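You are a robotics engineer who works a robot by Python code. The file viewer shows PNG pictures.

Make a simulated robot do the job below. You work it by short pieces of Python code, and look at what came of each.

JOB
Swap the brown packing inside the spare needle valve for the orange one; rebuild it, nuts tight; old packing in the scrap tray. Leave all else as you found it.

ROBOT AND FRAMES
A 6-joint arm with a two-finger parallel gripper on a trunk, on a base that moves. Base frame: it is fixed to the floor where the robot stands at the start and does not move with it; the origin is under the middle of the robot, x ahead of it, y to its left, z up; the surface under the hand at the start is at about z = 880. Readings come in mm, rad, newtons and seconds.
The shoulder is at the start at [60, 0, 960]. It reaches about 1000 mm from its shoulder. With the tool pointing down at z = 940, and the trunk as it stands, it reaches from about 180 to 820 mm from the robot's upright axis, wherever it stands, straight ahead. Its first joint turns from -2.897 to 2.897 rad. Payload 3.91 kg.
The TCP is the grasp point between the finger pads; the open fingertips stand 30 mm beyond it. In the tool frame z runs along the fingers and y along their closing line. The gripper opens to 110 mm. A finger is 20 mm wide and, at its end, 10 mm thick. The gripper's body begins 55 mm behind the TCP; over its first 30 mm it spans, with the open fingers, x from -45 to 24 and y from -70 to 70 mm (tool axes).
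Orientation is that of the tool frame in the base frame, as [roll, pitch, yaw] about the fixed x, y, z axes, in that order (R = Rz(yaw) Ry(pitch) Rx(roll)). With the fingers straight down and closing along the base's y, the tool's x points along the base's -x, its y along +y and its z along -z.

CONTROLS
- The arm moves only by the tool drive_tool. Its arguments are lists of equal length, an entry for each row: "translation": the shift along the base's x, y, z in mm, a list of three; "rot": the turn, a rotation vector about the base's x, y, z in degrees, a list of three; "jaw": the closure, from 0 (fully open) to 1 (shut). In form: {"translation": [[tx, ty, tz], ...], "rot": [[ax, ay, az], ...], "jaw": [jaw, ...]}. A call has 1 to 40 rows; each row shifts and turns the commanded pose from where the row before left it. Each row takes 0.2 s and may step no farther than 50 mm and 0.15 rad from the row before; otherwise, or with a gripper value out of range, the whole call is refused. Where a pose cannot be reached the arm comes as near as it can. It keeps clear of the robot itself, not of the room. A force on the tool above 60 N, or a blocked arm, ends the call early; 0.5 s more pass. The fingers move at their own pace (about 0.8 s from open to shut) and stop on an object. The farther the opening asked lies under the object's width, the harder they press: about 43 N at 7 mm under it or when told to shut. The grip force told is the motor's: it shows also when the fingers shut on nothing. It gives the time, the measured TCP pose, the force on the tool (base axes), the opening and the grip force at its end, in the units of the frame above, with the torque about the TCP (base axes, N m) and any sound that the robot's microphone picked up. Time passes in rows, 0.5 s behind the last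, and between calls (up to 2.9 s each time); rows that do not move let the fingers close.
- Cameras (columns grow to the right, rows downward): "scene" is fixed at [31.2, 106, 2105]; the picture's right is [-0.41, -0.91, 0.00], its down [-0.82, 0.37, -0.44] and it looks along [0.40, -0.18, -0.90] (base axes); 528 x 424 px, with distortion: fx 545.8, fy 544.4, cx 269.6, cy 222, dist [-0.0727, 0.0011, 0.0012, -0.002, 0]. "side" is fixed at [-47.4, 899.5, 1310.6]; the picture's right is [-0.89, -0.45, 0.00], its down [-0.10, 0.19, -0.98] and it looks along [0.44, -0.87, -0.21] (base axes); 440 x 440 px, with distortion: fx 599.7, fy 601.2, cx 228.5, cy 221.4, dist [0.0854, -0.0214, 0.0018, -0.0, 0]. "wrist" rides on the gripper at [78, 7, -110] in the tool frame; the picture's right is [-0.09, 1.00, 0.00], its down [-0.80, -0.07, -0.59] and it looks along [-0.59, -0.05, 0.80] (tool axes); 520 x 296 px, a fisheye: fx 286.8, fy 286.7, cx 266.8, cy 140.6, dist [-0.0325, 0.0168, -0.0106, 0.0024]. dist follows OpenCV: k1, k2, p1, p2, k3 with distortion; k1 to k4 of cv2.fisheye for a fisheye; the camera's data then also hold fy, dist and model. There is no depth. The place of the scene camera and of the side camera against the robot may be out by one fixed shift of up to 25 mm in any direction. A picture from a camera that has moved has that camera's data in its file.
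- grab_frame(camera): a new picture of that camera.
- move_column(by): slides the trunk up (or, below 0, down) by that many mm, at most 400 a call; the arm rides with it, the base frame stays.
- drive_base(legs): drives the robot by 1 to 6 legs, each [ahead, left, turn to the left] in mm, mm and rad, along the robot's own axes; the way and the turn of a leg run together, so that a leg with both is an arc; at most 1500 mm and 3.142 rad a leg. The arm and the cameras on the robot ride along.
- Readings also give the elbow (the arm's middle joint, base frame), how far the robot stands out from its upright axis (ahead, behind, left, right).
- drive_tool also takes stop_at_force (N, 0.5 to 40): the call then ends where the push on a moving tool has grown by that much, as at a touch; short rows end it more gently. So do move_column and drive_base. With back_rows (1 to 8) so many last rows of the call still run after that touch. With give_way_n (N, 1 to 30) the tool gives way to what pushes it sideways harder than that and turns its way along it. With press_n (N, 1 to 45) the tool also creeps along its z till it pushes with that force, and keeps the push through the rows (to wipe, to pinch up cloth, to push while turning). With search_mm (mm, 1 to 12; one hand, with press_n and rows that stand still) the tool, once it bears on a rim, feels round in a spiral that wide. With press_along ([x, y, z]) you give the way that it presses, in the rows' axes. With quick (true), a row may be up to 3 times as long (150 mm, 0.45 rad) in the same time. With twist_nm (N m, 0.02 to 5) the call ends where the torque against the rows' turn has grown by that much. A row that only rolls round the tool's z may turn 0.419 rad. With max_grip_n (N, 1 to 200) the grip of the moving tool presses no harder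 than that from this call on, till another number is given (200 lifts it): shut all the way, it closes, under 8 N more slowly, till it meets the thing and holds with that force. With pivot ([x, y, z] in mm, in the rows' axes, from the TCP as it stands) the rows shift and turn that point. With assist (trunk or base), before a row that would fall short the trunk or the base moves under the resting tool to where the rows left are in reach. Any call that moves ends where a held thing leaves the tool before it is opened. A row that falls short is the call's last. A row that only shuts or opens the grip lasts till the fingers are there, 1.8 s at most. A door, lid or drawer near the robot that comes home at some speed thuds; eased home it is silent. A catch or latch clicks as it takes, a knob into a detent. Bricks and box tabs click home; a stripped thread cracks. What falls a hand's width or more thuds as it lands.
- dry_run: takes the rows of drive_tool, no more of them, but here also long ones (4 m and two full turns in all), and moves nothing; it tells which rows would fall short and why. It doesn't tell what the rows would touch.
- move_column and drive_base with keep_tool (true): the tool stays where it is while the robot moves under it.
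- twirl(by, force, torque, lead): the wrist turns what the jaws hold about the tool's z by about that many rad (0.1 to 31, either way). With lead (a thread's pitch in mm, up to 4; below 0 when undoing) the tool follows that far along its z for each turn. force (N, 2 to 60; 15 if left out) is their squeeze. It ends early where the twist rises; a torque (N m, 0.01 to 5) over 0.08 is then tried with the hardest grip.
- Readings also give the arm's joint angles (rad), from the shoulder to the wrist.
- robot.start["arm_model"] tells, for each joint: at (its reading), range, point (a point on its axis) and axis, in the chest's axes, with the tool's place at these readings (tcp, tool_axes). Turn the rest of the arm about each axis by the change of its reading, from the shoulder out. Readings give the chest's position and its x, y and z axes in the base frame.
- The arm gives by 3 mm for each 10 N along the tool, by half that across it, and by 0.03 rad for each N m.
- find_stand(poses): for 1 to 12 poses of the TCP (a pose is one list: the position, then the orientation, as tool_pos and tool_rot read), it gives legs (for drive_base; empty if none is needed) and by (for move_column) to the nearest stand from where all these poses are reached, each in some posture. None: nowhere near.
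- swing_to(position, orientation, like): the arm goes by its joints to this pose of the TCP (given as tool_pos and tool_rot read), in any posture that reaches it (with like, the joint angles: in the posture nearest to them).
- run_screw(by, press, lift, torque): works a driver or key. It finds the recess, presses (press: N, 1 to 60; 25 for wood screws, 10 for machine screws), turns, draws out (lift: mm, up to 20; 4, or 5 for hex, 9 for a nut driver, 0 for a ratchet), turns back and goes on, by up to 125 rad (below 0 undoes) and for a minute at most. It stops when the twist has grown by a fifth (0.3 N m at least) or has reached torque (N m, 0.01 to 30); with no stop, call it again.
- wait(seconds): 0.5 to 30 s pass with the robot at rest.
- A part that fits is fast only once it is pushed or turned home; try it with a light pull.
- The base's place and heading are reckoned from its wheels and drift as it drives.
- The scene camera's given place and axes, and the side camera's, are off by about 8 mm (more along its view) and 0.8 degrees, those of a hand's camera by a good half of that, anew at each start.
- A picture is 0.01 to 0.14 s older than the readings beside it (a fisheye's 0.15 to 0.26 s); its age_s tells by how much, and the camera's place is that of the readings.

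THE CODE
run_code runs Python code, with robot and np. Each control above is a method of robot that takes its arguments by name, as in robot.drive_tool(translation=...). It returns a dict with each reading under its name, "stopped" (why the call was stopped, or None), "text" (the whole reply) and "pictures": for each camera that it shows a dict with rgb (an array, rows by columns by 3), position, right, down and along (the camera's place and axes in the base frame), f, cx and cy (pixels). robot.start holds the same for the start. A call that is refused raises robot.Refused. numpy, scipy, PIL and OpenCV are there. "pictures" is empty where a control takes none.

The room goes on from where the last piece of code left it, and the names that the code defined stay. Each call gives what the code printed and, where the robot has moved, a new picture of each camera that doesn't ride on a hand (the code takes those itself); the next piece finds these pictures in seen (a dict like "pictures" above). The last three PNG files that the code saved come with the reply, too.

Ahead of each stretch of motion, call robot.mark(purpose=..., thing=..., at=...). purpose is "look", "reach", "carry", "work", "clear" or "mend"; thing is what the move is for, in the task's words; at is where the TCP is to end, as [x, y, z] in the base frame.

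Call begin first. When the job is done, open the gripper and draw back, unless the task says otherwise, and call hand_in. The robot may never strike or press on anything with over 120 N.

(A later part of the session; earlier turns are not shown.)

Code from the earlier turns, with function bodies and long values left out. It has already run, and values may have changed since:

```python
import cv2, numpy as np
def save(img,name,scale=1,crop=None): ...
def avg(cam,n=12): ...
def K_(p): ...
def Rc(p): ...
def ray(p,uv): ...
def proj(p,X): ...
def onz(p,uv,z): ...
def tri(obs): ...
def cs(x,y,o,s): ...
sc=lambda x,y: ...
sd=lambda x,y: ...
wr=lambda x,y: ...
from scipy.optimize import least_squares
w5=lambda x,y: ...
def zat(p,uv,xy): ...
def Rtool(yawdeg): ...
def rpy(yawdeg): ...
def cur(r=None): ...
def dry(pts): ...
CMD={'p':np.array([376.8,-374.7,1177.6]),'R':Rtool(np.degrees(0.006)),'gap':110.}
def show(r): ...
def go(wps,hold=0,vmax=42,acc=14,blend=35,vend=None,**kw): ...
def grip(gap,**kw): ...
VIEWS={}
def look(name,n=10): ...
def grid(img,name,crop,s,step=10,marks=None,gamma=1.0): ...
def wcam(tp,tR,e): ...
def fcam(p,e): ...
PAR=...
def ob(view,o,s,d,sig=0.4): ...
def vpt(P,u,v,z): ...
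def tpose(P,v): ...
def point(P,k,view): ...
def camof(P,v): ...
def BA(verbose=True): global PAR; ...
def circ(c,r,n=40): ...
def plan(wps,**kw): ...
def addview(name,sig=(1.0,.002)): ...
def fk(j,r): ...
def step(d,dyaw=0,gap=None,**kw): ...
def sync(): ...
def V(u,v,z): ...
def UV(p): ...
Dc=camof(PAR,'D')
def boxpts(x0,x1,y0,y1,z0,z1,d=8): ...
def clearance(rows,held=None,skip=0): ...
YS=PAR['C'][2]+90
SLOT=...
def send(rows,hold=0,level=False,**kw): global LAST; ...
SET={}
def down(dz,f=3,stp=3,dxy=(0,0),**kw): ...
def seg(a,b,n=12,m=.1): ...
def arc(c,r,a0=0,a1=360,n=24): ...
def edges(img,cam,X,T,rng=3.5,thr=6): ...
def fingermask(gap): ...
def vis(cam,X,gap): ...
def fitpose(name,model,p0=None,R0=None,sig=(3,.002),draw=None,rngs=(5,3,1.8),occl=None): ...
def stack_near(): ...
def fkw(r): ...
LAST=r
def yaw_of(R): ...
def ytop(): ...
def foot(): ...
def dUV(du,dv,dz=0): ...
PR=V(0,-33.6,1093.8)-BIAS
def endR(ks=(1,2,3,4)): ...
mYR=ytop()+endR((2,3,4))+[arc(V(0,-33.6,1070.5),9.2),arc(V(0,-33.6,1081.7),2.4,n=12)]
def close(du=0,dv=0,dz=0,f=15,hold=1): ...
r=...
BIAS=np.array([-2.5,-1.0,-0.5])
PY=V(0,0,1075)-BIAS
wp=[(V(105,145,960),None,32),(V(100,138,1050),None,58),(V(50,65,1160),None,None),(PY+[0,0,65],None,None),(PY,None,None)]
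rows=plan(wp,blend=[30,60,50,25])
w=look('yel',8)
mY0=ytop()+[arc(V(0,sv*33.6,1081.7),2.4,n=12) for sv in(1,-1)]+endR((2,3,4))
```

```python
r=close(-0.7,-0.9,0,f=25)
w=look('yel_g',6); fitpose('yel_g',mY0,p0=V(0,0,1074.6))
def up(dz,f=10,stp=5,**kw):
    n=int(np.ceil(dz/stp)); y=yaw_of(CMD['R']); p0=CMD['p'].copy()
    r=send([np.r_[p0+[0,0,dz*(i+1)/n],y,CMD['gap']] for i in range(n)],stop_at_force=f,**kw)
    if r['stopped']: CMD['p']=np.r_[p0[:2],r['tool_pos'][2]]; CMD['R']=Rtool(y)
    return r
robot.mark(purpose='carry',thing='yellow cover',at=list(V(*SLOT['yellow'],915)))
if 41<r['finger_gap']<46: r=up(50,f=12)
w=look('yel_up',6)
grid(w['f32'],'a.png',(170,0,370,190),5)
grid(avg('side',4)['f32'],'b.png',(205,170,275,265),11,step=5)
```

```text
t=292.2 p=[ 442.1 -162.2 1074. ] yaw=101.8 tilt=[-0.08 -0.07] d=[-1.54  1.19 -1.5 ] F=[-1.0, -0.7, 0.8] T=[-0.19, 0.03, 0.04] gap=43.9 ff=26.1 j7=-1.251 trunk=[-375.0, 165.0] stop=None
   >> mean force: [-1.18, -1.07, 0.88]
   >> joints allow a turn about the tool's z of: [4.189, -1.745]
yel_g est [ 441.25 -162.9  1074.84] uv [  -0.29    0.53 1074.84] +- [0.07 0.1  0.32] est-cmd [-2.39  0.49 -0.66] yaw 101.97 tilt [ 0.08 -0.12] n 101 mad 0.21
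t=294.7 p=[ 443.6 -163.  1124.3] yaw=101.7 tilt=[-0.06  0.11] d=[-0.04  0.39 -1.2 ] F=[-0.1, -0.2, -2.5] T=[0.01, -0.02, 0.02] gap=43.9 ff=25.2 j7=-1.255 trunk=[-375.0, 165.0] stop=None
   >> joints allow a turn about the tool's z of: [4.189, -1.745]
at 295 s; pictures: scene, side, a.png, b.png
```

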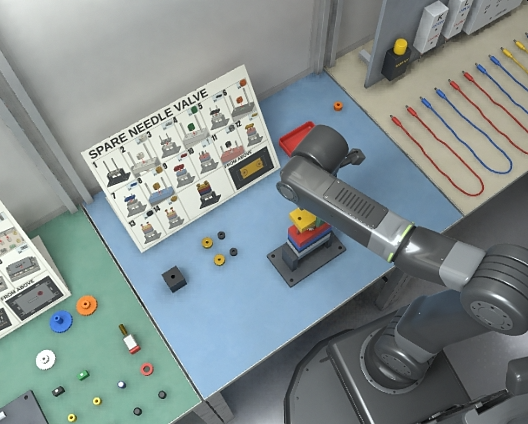

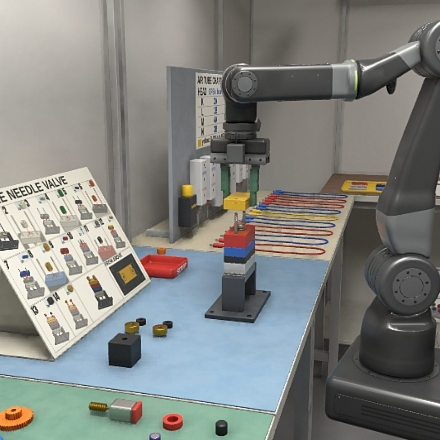

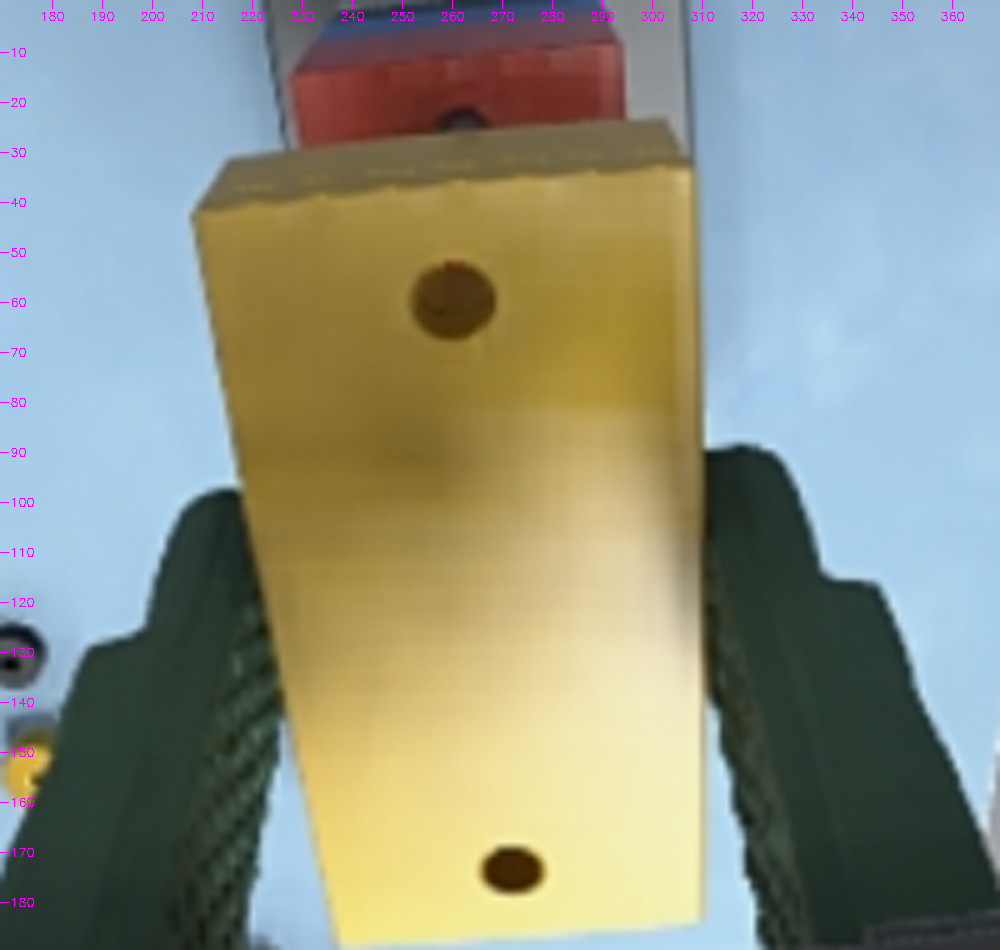

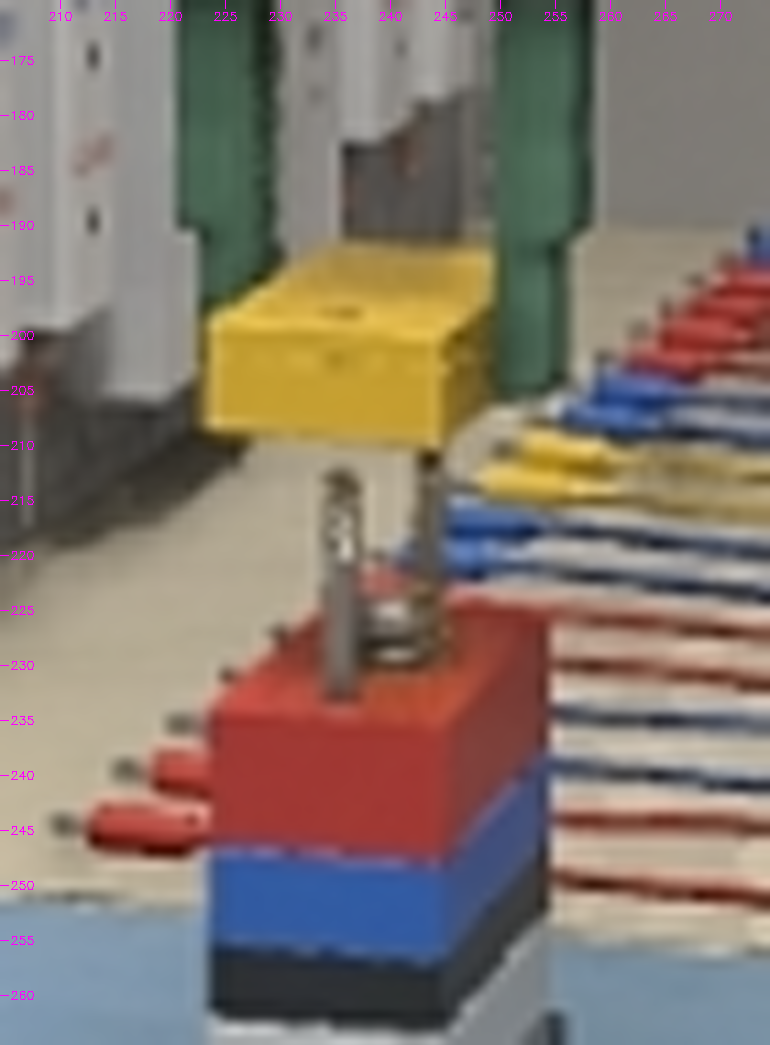

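```python
s=SLOT['yellow']
HP=boxpts(-44,44,-22,22,14,36)
wp=[(CMD['p']+[0,0,22],None,None),(V(-70,135,1140),None,None),(V(s[0],s[1],1020),None,None),(V(s[0],s[1],922),None,None)]
rows=plan(wp,blend=[12,60,60],acc=12); clearance(rows,held=HP)
go(wp,blend=[12,60,60],acc=12)
r=down(12,f=4)
w=look('yel_set',6)
grid(w['f32'],'a.png',(170,0,370,190),4)
grid(avg('side',4)['f32'],'b.png',(215,200,265,250),18,step=5)
grid(avg('scene',4)['f32'],'c.png',(275,195,345,265),12,step=5)
```

```text
clr ('fing', 'valve') [11, 24, 23, 21, 19, 44, 68, 85, 97, 103, 103, 103, 103]
rows 13
t=297.9 p=[304.3   1.9 920.3] yaw=101.7 tilt=[-0.06  0.11] d=[-0.6  -0.27 -1.7 ] F=[-0.3, 0.6, -1.9] T=[0.02, 0.01, 0.01] gap=43.9 ff=25.3 j7=-0.557 trunk=[-375.0, 165.0] stop=None
   >> joints allow a turn about the tool's z of: [3.491, -2.443]
t=299.4 p=[303.6   2.9 912. ] yaw=101.7 tilt=[-0.06  0.11] d=[-1.3   0.73  2.  ] F=[0.0, 0.2, -2.3] T=[0.02, -0.01, 0.0] gap=43.9 ff=26.0 j7=-0.557 trunk=[-375.0, 165.0] stop=stopped in row 4: the force on the tool changed by as much as was asked; the commanded pose now lies on the row's line, as far along as the tool got
   >> joints allow a turn about the tool's z of: [3.491, -2.443]
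   >> stopped in row 4: the force on the tool changed by as much as was asked; the commanded pose now lies on the row's line, as far along as the tool got
at 299 s; pictures: scene, side, a.png, b.png, c.png
```

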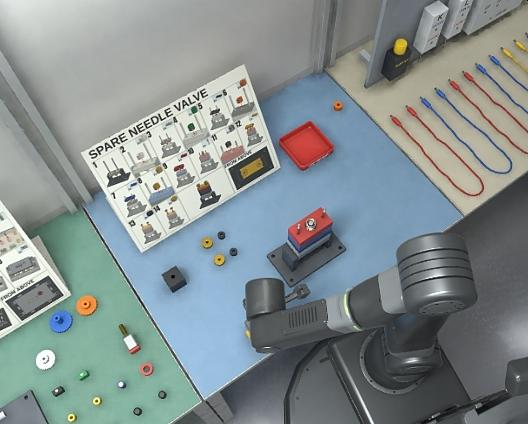

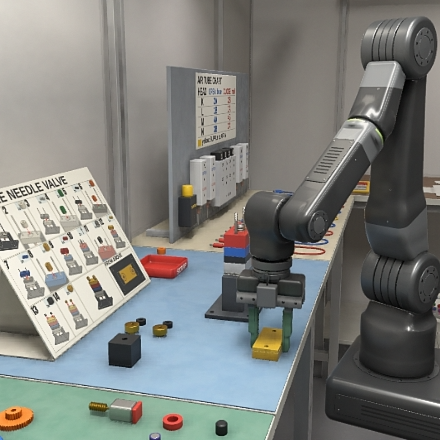

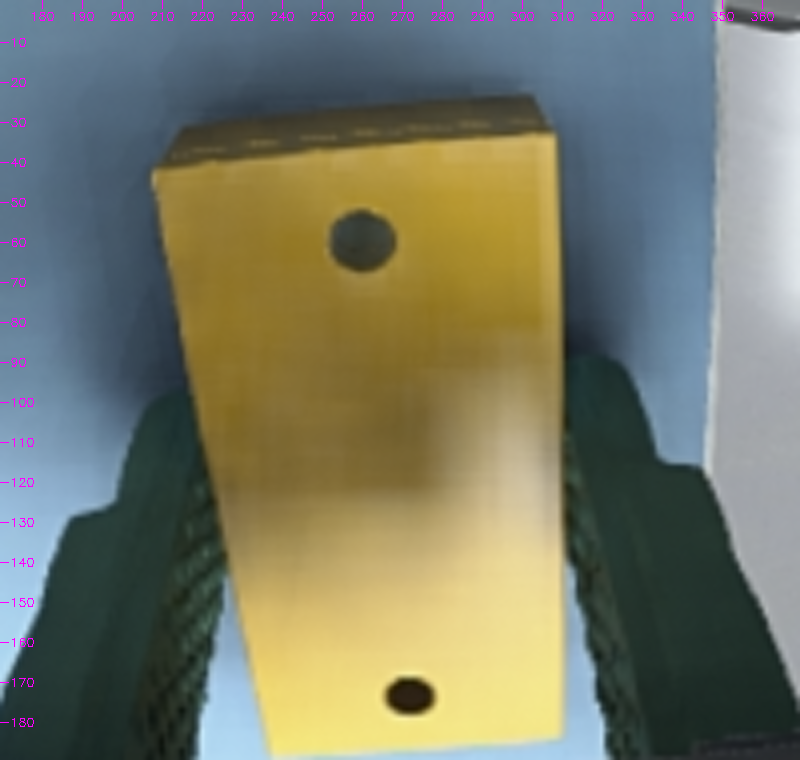

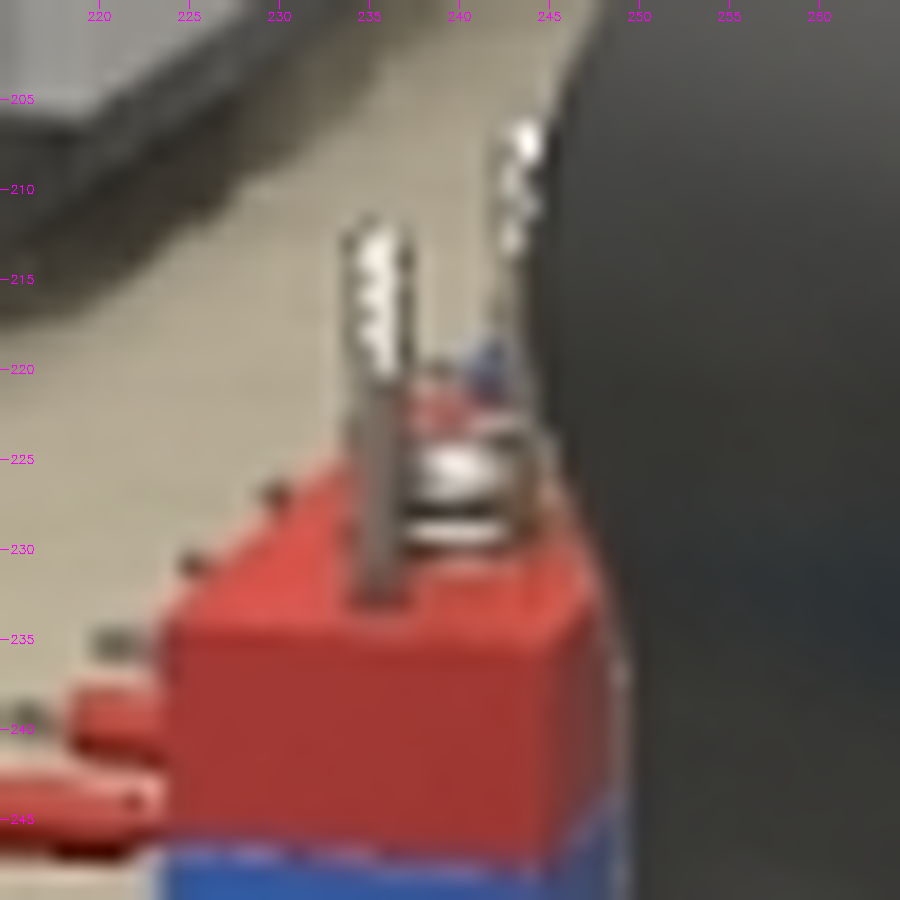

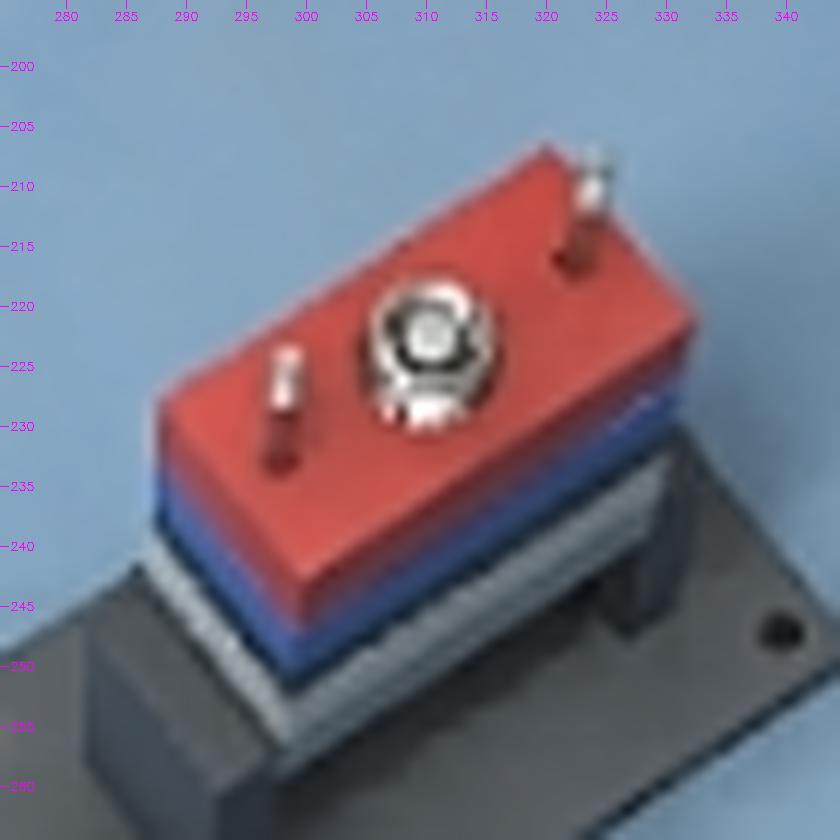

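```python
SET['yellow']=(CMD['p'].copy(),YS); CMD['p'][2]=912.5
robot.mark(purpose='clear',thing='yellow cover',at=list(CMD['p']+[0,0,40]))
grip(58)
BIAS=np.array([-2.0,-0.5,-0.5])
PS=V(0,0,1086)-BIAS
wp=[(V(-100,190,975),None,58),(V(-90,175,1050),None,34),(V(-45,80,1160),None,None),(PS+[0,0,60],None,None),(PS,None,None)]
rows=plan(wp,blend=[30,60,50,25]); clearance(rows); print(rows[:,4])
robot.mark(purpose='reach',thing='spring',at=list(V(0,0,1073)))
go(wp,blend=[30,60,50,25],hold=2)
w=look('spr',12)
def ptop(k):
    d=PAR['dim'];z=PAR['z'][k]
    return [seg(V(su*d[1],-d[2],z),V(su*d[1],d[2],z),20) for su in(1,-1)]+[seg(V(-d[1],sv*d[2],z),V(d[1],sv*d[2],z),12) for sv in(1,-1)]
def studs(): return [arc(V(0,sv*33.6,1081.9),2.25,n=12) for sv in(1,-1)]
mRd=ptop(2)+studs()+endR((3,4))
fitpose('spr',mRd,p0=CMD['p']+BIAS,draw=('a.png',(190,0,350,190),6))
grid(w['f32'],'b.png',(230,60,305,130),14,step=5)
grid(avg('side',4)['f32'],'c.png',(215,200,265,250),18,step=5)
```

```text
t=300.1 p=[303.2   4.  911.3] yaw=101.7 tilt=[0.03 0.01] d=[-1.7   1.83 -1.2 ] F=[0.0, 0.5, 0.8] T=[0.0, -0.02, 0.01] gap=57.5 ff=0.1 j7=-0.557 trunk=[-375.0, 165.0] stop=None
   >> mean force: [-0.19, -0.55, -0.32]
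   >> joints allow a turn about the tool's z of: [3.491, -2.443]
  clr ('fing', 'valve') [125, 129, 126, 117, 97, 71, 45, 34, 37, 29, 0, 0, 0]
[58. 34. 34. 34. 34. 34. 34. 34. 34. 34. 34. 34. 34.]
rows 13
t=303.4 p=[ 441.2 -161.6 1084.7] yaw=101.8 tilt=[0.07 0.13] d=[-2.44  1.26 -1.8 ] F=[-0.7, -1.0, 0.0] T=[-0.01, -0.01, -0.02] gap=33.9 ff=0.2 j7=-1.253 trunk=[-375.0, 165.0] stop=None
   >> mean force: [0.16, 0.0, -0.19]
   >> joints allow a turn about the tool's z of: [4.189, -1.745]
spr est [ 439.98 -162.83 1083.64] uv [  -1.52    0.86 1083.64] +- [0.11 0.11 0.17] est-cmd [-3.67  0.03 -2.86] yaw 101.76 tilt [0.27 0.18] n 100 mad 0.18
at 303 s; pictures: scene, side, a.png, b.png, c.png
```

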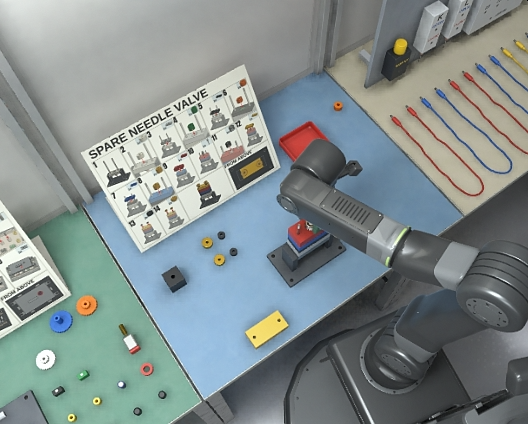

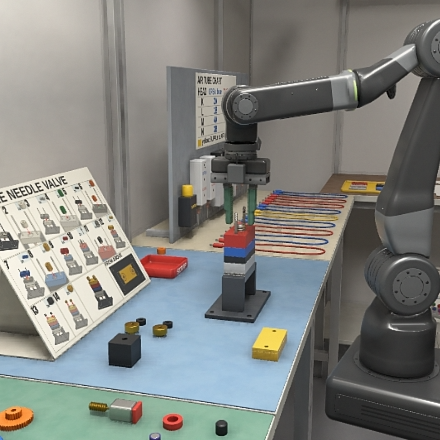

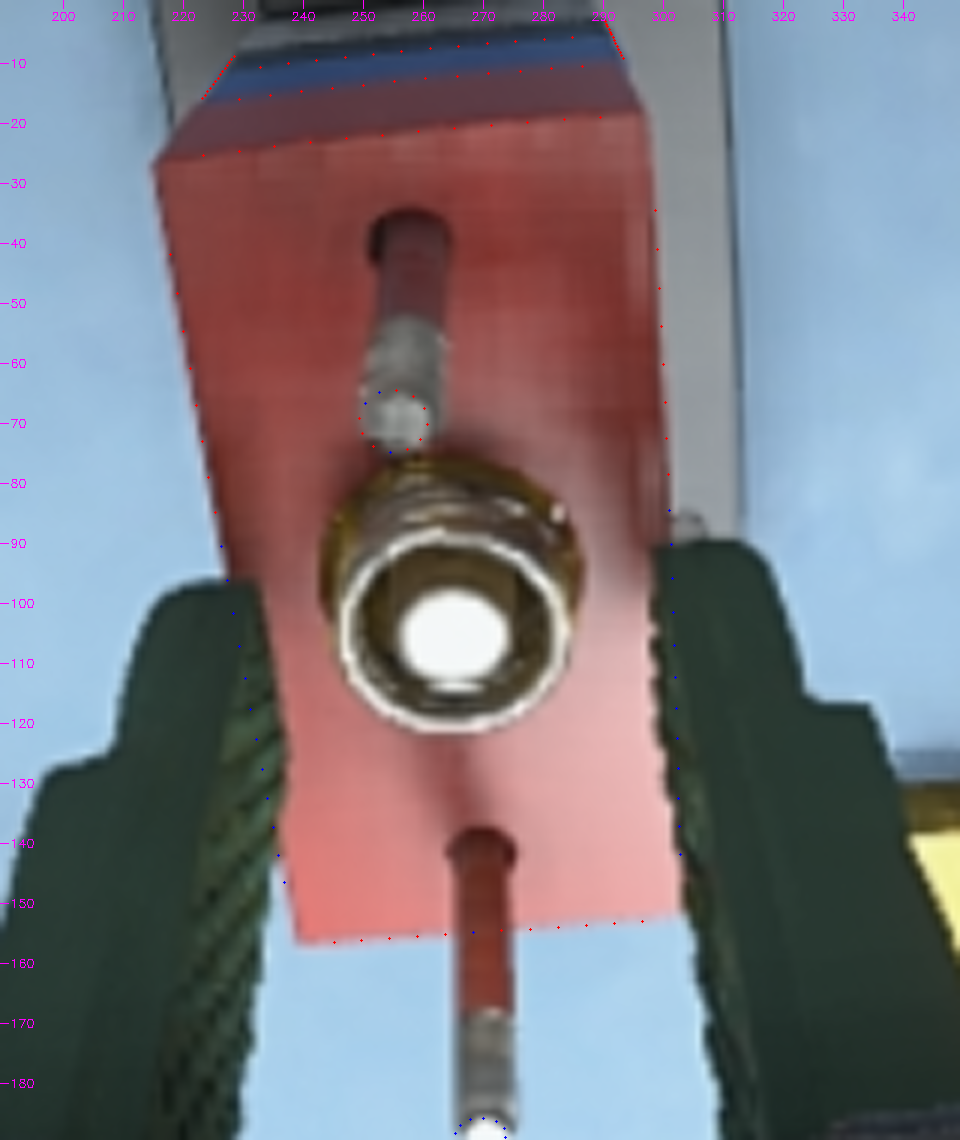

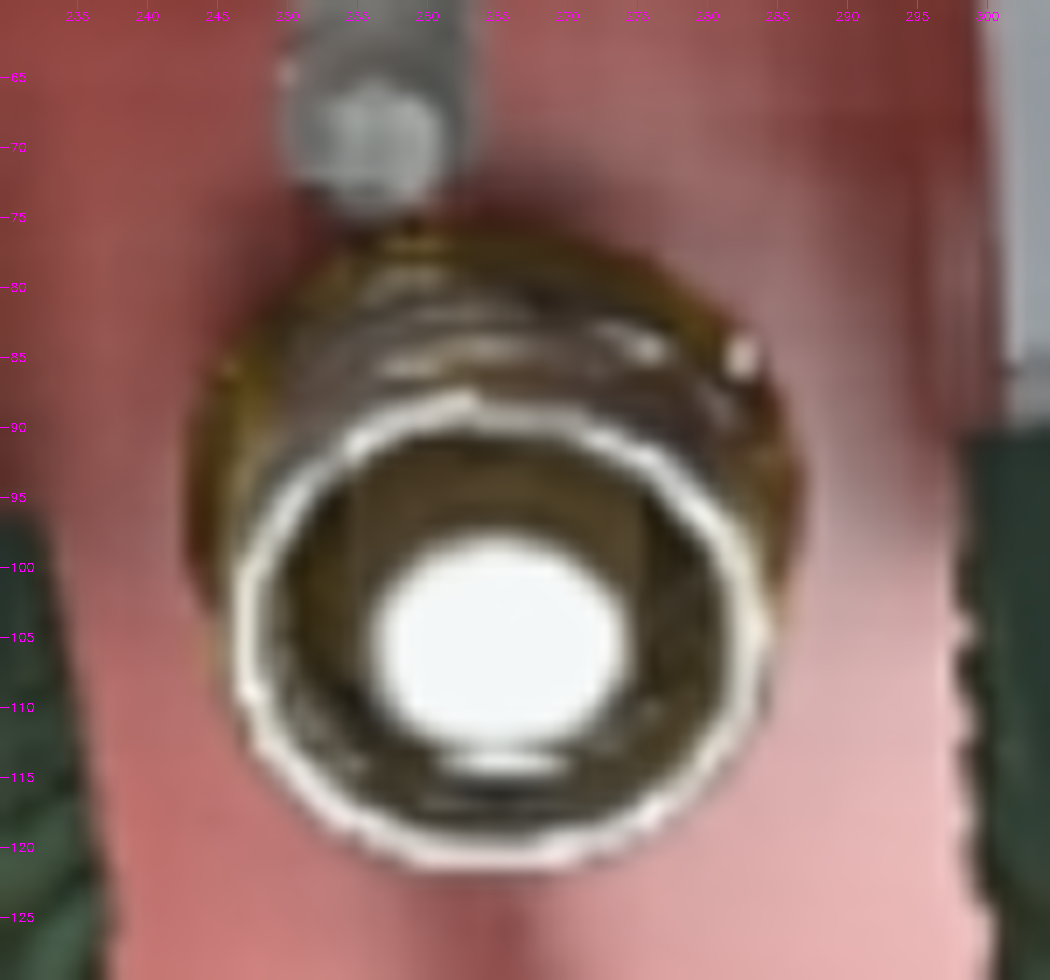

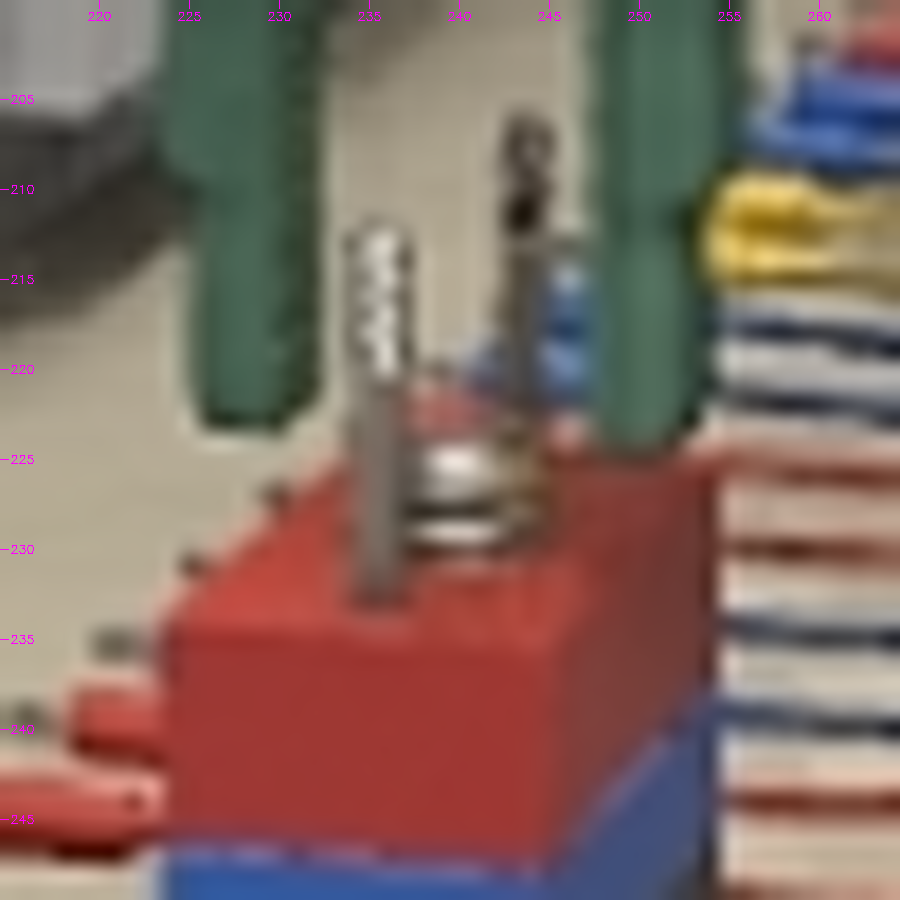

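```python
def fitcirc(w,c0,r0,cam=None,a0=0,a1=360,free='xyr',n=48,rngs=(3,2,1.5),mask=True,img=None):
    cam=cam or w['cam']; x0=np.r_[c0,r0].astype(float); idx=[ 'xyzr'.index(k) for k in free]; x=x0.copy()
    for rg in rngs:
        X,T=arc(x[:3],x[3],a0,a1,n); q,nr,ok=edges(w['f32'] if img is None else img,cam,X,T,rg)
        if mask: ok&=vis(cam,X,w['gap']-2)
        def res(y):
            z=x.copy(); z[idx]=y; return ((proj(cam,arc(z[:3],z[3],a0,a1,n)[0][ok])-q[ok])*nr[ok]).sum(1)/.35
        f=least_squares(res,x[idx],loss='cauchy'); x[idx]=f.x
    print('  circ uv',UV(x[:3]),'dia %.2f'%(2*x[3]),'n',ok.sum(),'mad %.2f'%(np.median(np.abs(f.fun))*.35)); return x
w=VIEWS['spr']; c=w['cam']
for nm,uv in (('spring',(265,104.7)),('needle',(265,105.5)),('brass',(264.8,95.5))): print(nm,zat(c,uv,V(0,0,0)))
zs=zat(c,(265,104.7),V(0,0,0))
a=fitcirc(w,V(0,0,zs),10.2); b=fitcirc(w,V(0,0,zs+.7),4.9); e=fitcirc(w,V(0,0,1040.5),12.3,a0=190,a1=375)
print('side z', zat(Dc,(239.8,224.8),V(0,0,0)))
grid(w['f32'],'b.png',(230,60,305,130),14,step=5,marks=[(proj(c,circ(x[:3],x[3])),(255,0,0)) for x in(a,b,e)])
```

```text
spring 1050.9520333723417
needle 1051.844267784175
brass 1040.010884403213
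  circ uv [  -0.34    0.46 1050.95] dia 18.42 n 46 mad 0.10
  circ uv [  -0.5     0.36 1051.65] dia 9.62 n 45 mad 0.14
  circ uv [  -0.04   -1.38 1040.5 ] dia 25.09 n 41 mad 0.30
side z 1050.2756651346888
at 303 s; pictures: b.png
```

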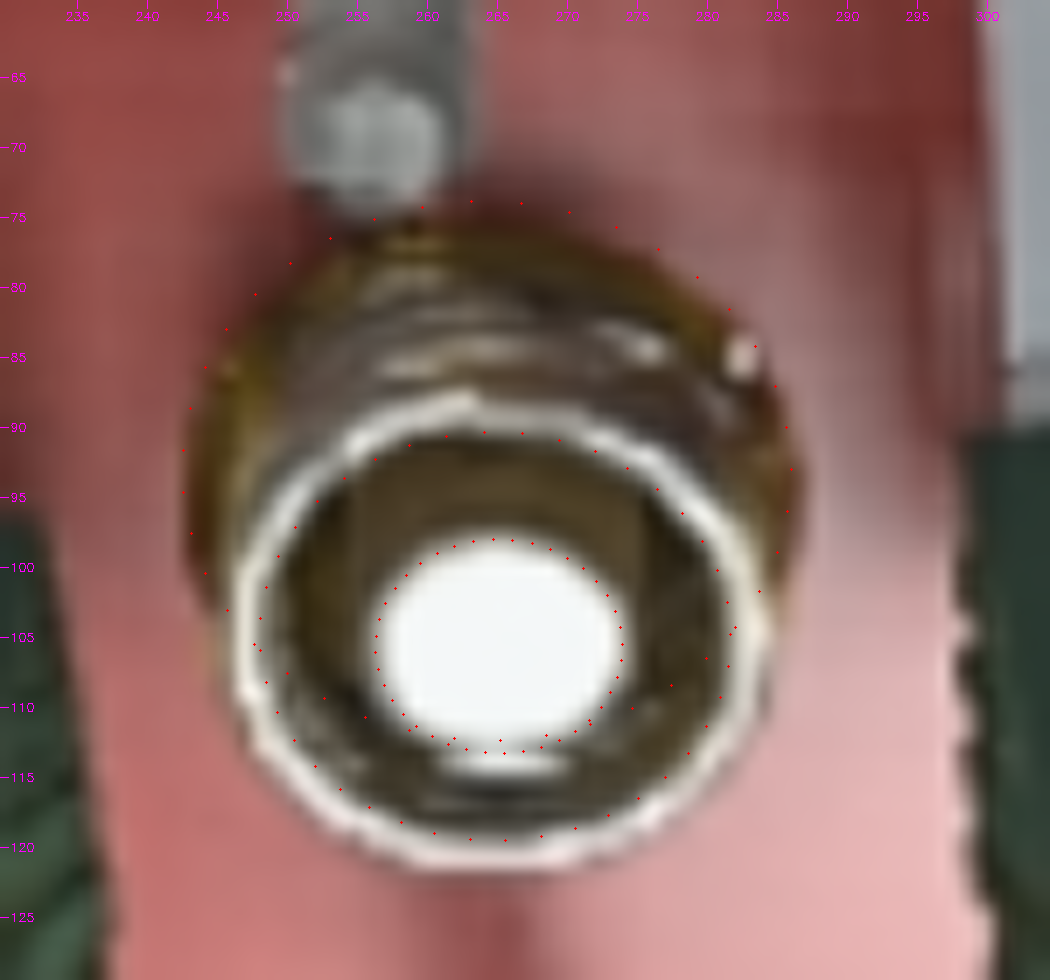

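```python
d_=dUV(1.1,-0.4)
down(10.5,f=6,stp=3.5,dxy=d_[:2])
r=close(f=10,hold=2)
w=look('spr_g',8); fitpose('spr_g',mRd,p0=V(0,0,1073))
robot.mark(purpose='carry',thing='spring',at=list(V(*SLOT['cap'],915)))
if 18<r['finger_gap']<24: r=up(28,f=6,stp=4.7)
w2=look('spr_up',8)
grid(w['f32'],'a.png',(200,10,340,160),6)
grid(w2['f32'],'b.png',(200,10,340,160),6)
grid(avg('side',4)['f32'],'c.png',(215,190,265,245),16,step=5)
```

```text
t=304.5 p=[ 444.4 -163.2 1076.6] yaw=101.8 tilt=[0.07 0.13] d=[-0.4  -0.17  0.6 ] F=[0.5, 0.6, 0.4] T=[0.05, 0.01, 0.02] gap=33.9 ff=0.0 j7=-1.257 trunk=[-375.0, 165.0] stop=None
   >> joints allow a turn about the tool's z of: [4.189, -1.745]
t=306.3 p=[ 443.9 -163.4 1076.5] yaw=101.8 tilt=[0.07 0.13] d=[-0.9  -0.37  0.5 ] F=[0.0, 0.4, 0.1] T=[-0.03, 0.01, -0.02] gap=22.1 ff=11.2 j7=-1.257 trunk=[-375.0, 165.0] stop=None
   >> mean force: [0.02, -0.04, 0.01]
   >> joints allow a turn about the tool's z of: [4.189, -1.745]
spr_g est [ 442.35 -163.38 1074.63] uv [   0.68   -0.16 1074.63] +- [0.09 0.1  0.22] est-cmd [-2.46 -0.35 -1.37] yaw 101.77 tilt [0.34 0.17] n 94 mad 0.18
t=307.9 p=[ 444.6 -163.4 1102.8] yaw=101.8 tilt=[0.08 0.07] d=[-0.2  -0.37 -1.2 ] F=[-0.1, -0.8, -0.2] T=[-0.02, -0.02, -0.01] gap=22.1 ff=11.1 j7=-1.258 trunk=[-375.0, 165.0] stop=None
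   >> joints allow a turn about the tool's z of: [4.189, -1.745]
at 308 s; pictures: scene, side, a.png, b.png, c.png
```

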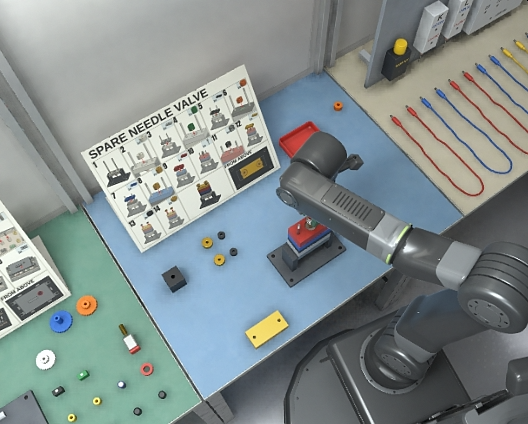

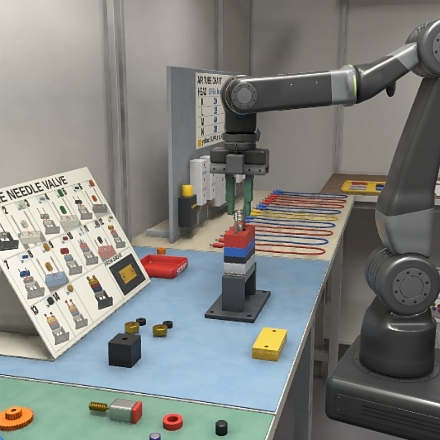

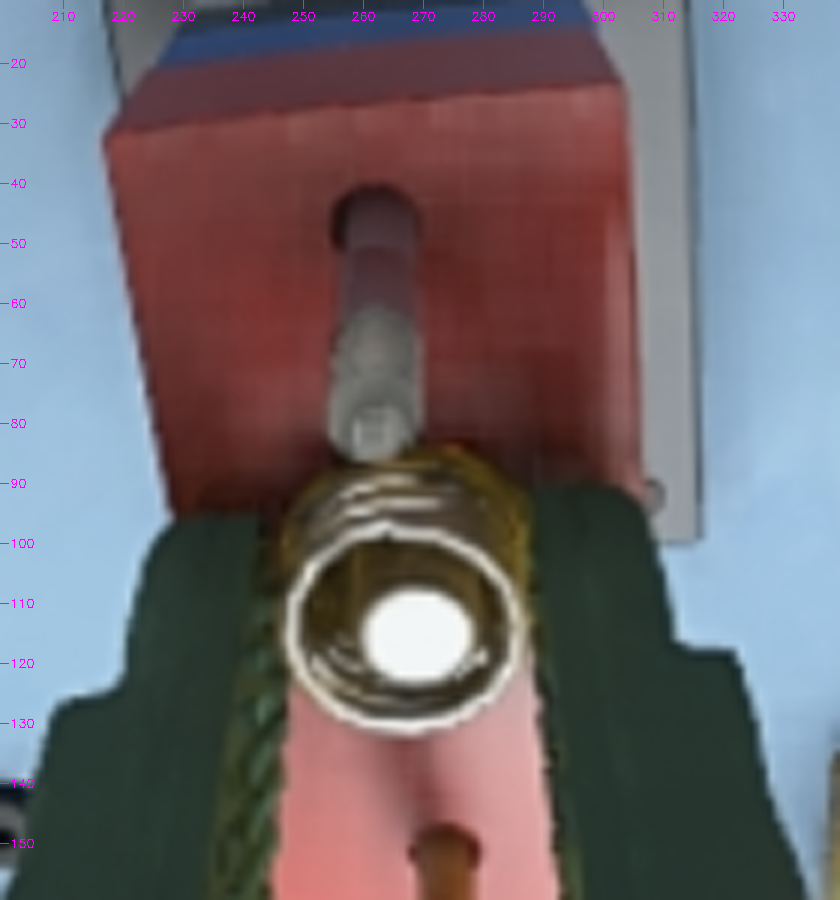

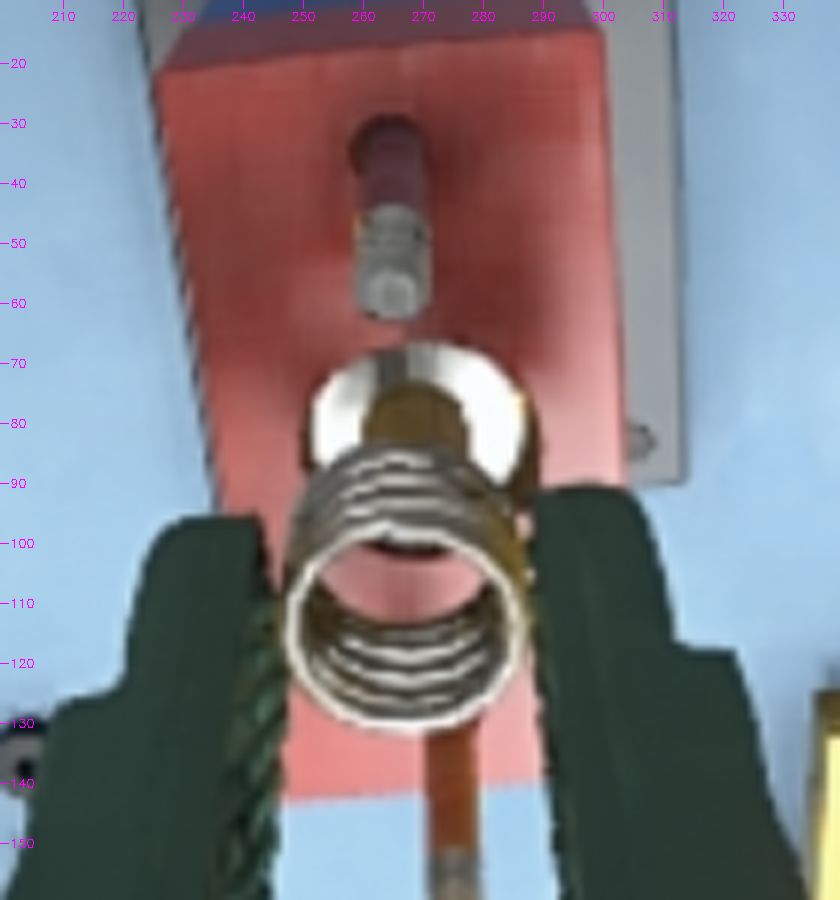

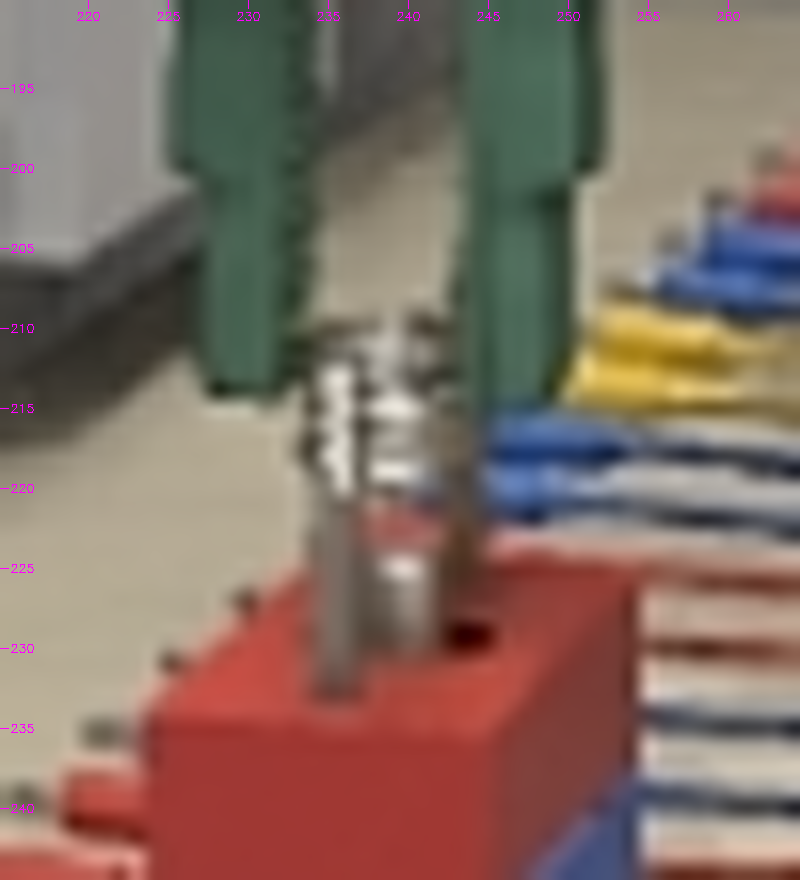

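```python
s=SLOT['cap']
HS=boxpts(-11,11,-11,11,23,43)
wp=[(CMD['p']+[0,0,35],None,None),(V(100,70,1130),None,None),(V(s[0],s[1],1020),None,None),(V(s[0],s[1],931),None,None)]
rows=plan(wp,blend=[18,60,60],acc=12); clearance(rows,held=HS)
go(wp,blend=[18,60,60],acc=12)
r=down(18,f=2,stp=2)
w=look('spr_set',6)
grid(w['f32'],'a.png',(190,40,400,185),5)
d=avg('side',4); u,v=proj(Dc,CMD['p']+[0,0,-30])[0].astype(int)
grid(d['f32'],'b.png',(u-30,v-30,u+40,v+25),12,step=5)
grid(d['f32'],'c.png',(215,200,265,250),16,step=5)
```

```text
clr ('fing', 'valve') [0, 2, 7, 25, 49, 70, 91, 106, 114, 116, 116, 116]
rows 12
t=311.2 p=[574.4 -27.3 930.5] yaw=101.8 tilt=[0.02 0.06] d=[-2.39  0.56 -0.5 ] F=[0.3, 0.6, 0.7] T=[0.0, -0.01, 0.02] gap=22.1 ff=10.9 j7=-1.152 trunk=[-375.0, 165.0] stop=None
   >> joints allow a turn about the tool's z of: [4.014, -1.745]
t=313.3 p=[577.2 -28.  919.3] yaw=101.8 tilt=[0.02 0.06] d=[ 0.41 -0.14  6.3 ] F=[-0.1, 0.9, 0.9] T=[-0.02, -0.01, -0.01] gap=22.1 ff=10.7 j7=-1.154 trunk=[-375.0, 165.0] stop=stopped in row 8: the force on the tool changed by as much as was asked; the commanded pose now lies on the row's line, as far along as the tool got
   >> joints allow a turn about the tool's z of: [4.014, -1.745]
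   >> stopped in row 8: the force on the tool changed by as much as was asked; the commanded pose now lies on the row's line, as far along as the tool got
at 313 s; pictures: scene, side, a.png, b.png, c.png
```

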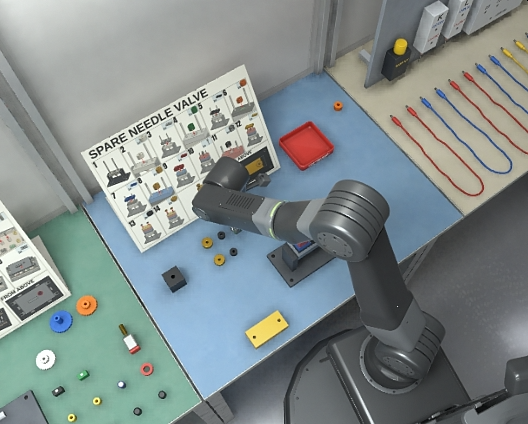

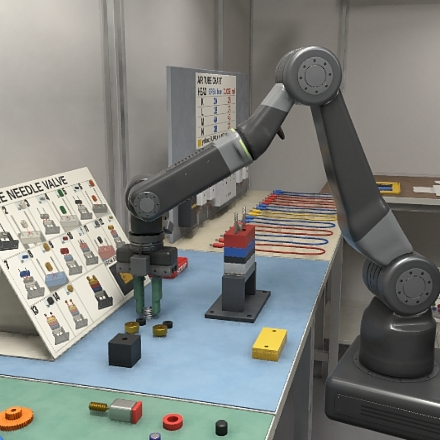

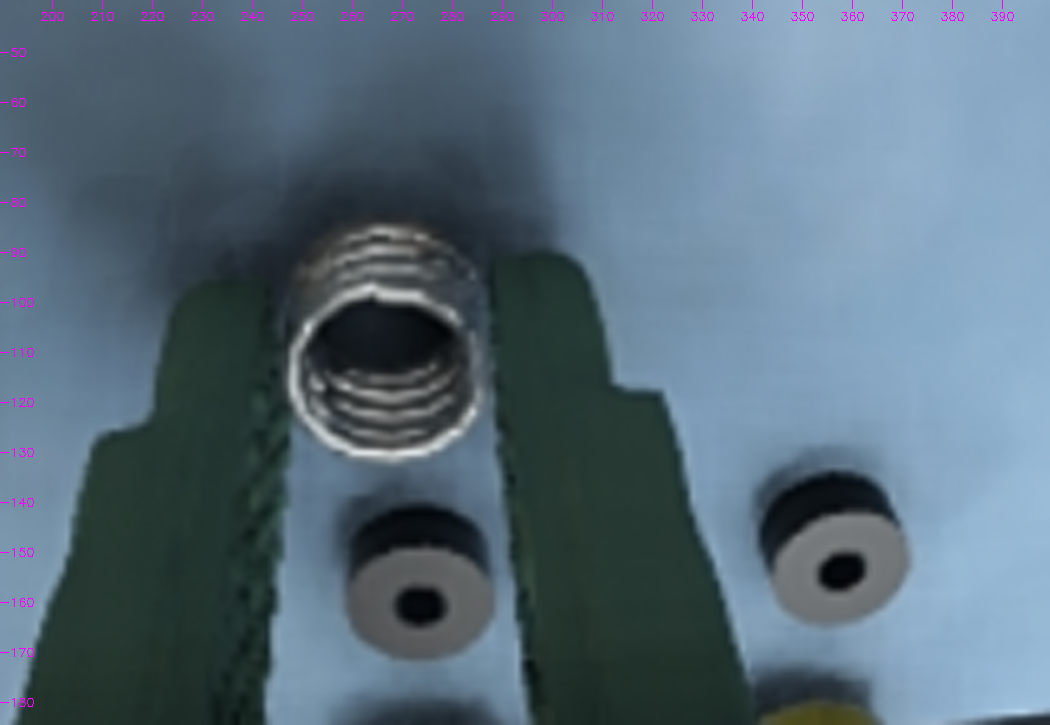

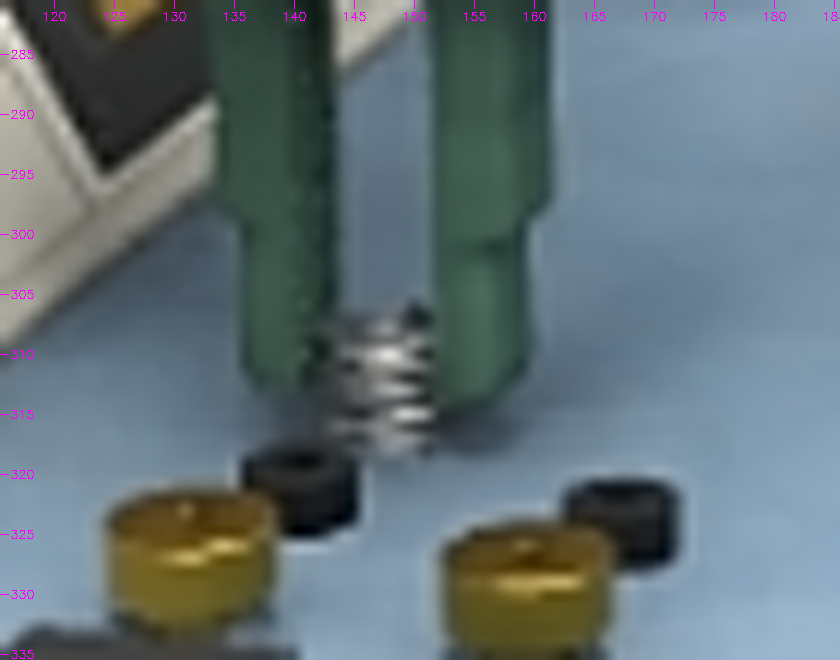

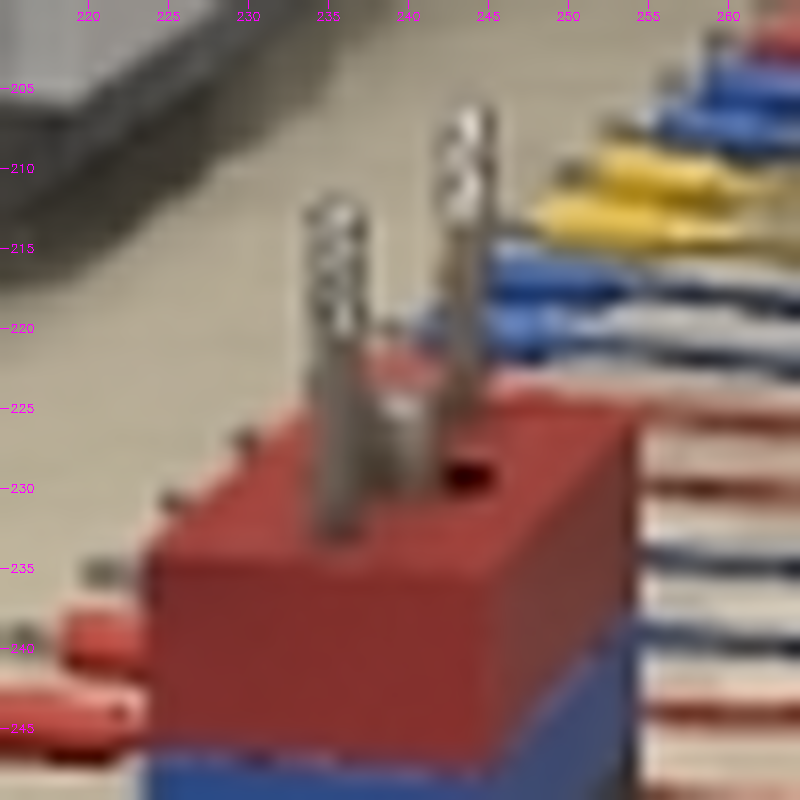

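```python
SET['cap']=(CMD['p'].copy(),YS)
robot.mark(purpose='clear',thing='spring',at=list(CMD['p']+[0,0,40]))
grip(34)
BIAS=np.array([-2.6,-0.3,-1.0])
PN=V(0,0,1076)-BIAS
wp=[(V(160,105,975),None,34),(V(150,98,1050),None,24),(V(60,40,1155),None,None),(PN+[0,0,65],None,None),(PN,None,None)]
rows=plan(wp,blend=[30,60,50,25]); clearance(rows); print(rows[:,4])
robot.mark(purpose='reach',thing='needle',at=list(V(0,0,1073)))
go(wp,blend=[30,60,50,25],hold=2)
w=look('ndl',12)
fitpose('ndl',mRd,p0=CMD['p']+BIAS,draw=('a.png',(190,0,350,190),6))
grid(w['f32'],'b.png',(230,65,305,135),14,step=5)
```

```text
t=314.1 p=[576.8 -27.7 919.5] yaw=101.8 tilt=[-0.09 -0.02] d=[0.01 0.16 0.2 ] F=[0.1, -0.2, -0.1] T=[-0.01, -0.01, -0.02] gap=34.2 ff=0.1 j7=-1.152 trunk=[-375.0, 165.0] stop=None
   >> mean force: [-0.08, -0.06, -0.11]
   >> joints allow a turn about the tool's z of: [4.014, -1.745]
  clr ('fing', 'valve') [109, 114, 111, 105, 88, 64, 47, 33, 33, 19, 0, 0, 0]
[34. 24. 24. 24. 24. 24. 24. 24. 24. 24. 24. 24. 24.]
rows 13
t=318.8 p=[ 442.6 -161.1 1075.4] yaw=101.8 tilt=[ 0.09 -0.27] d=[-1.64  1.96 -1.6 ] F=[-0.7, 0.0, -1.2] T=[0.01, -0.01, 0.01] gap=25.2 ff=0.0 j7=-1.25 trunk=[-375.0, 165.0] stop=None
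   >> mean force: [-0.03, 0.29, 0.06]
   >> joints allow a turn about the tool's z of: [4.189, -1.745]
ndl est [ 442.01 -162.54 1074.66] uv [   0.52    0.73 1074.66] +- [0.13 0.09 0.18] est-cmd [-2.24  0.52 -2.34] yaw 101.76 tilt [ 0.48 -0.26] n 97 mad 0.17
at 319 s; pictures: scene, side, a.png, b.png
```

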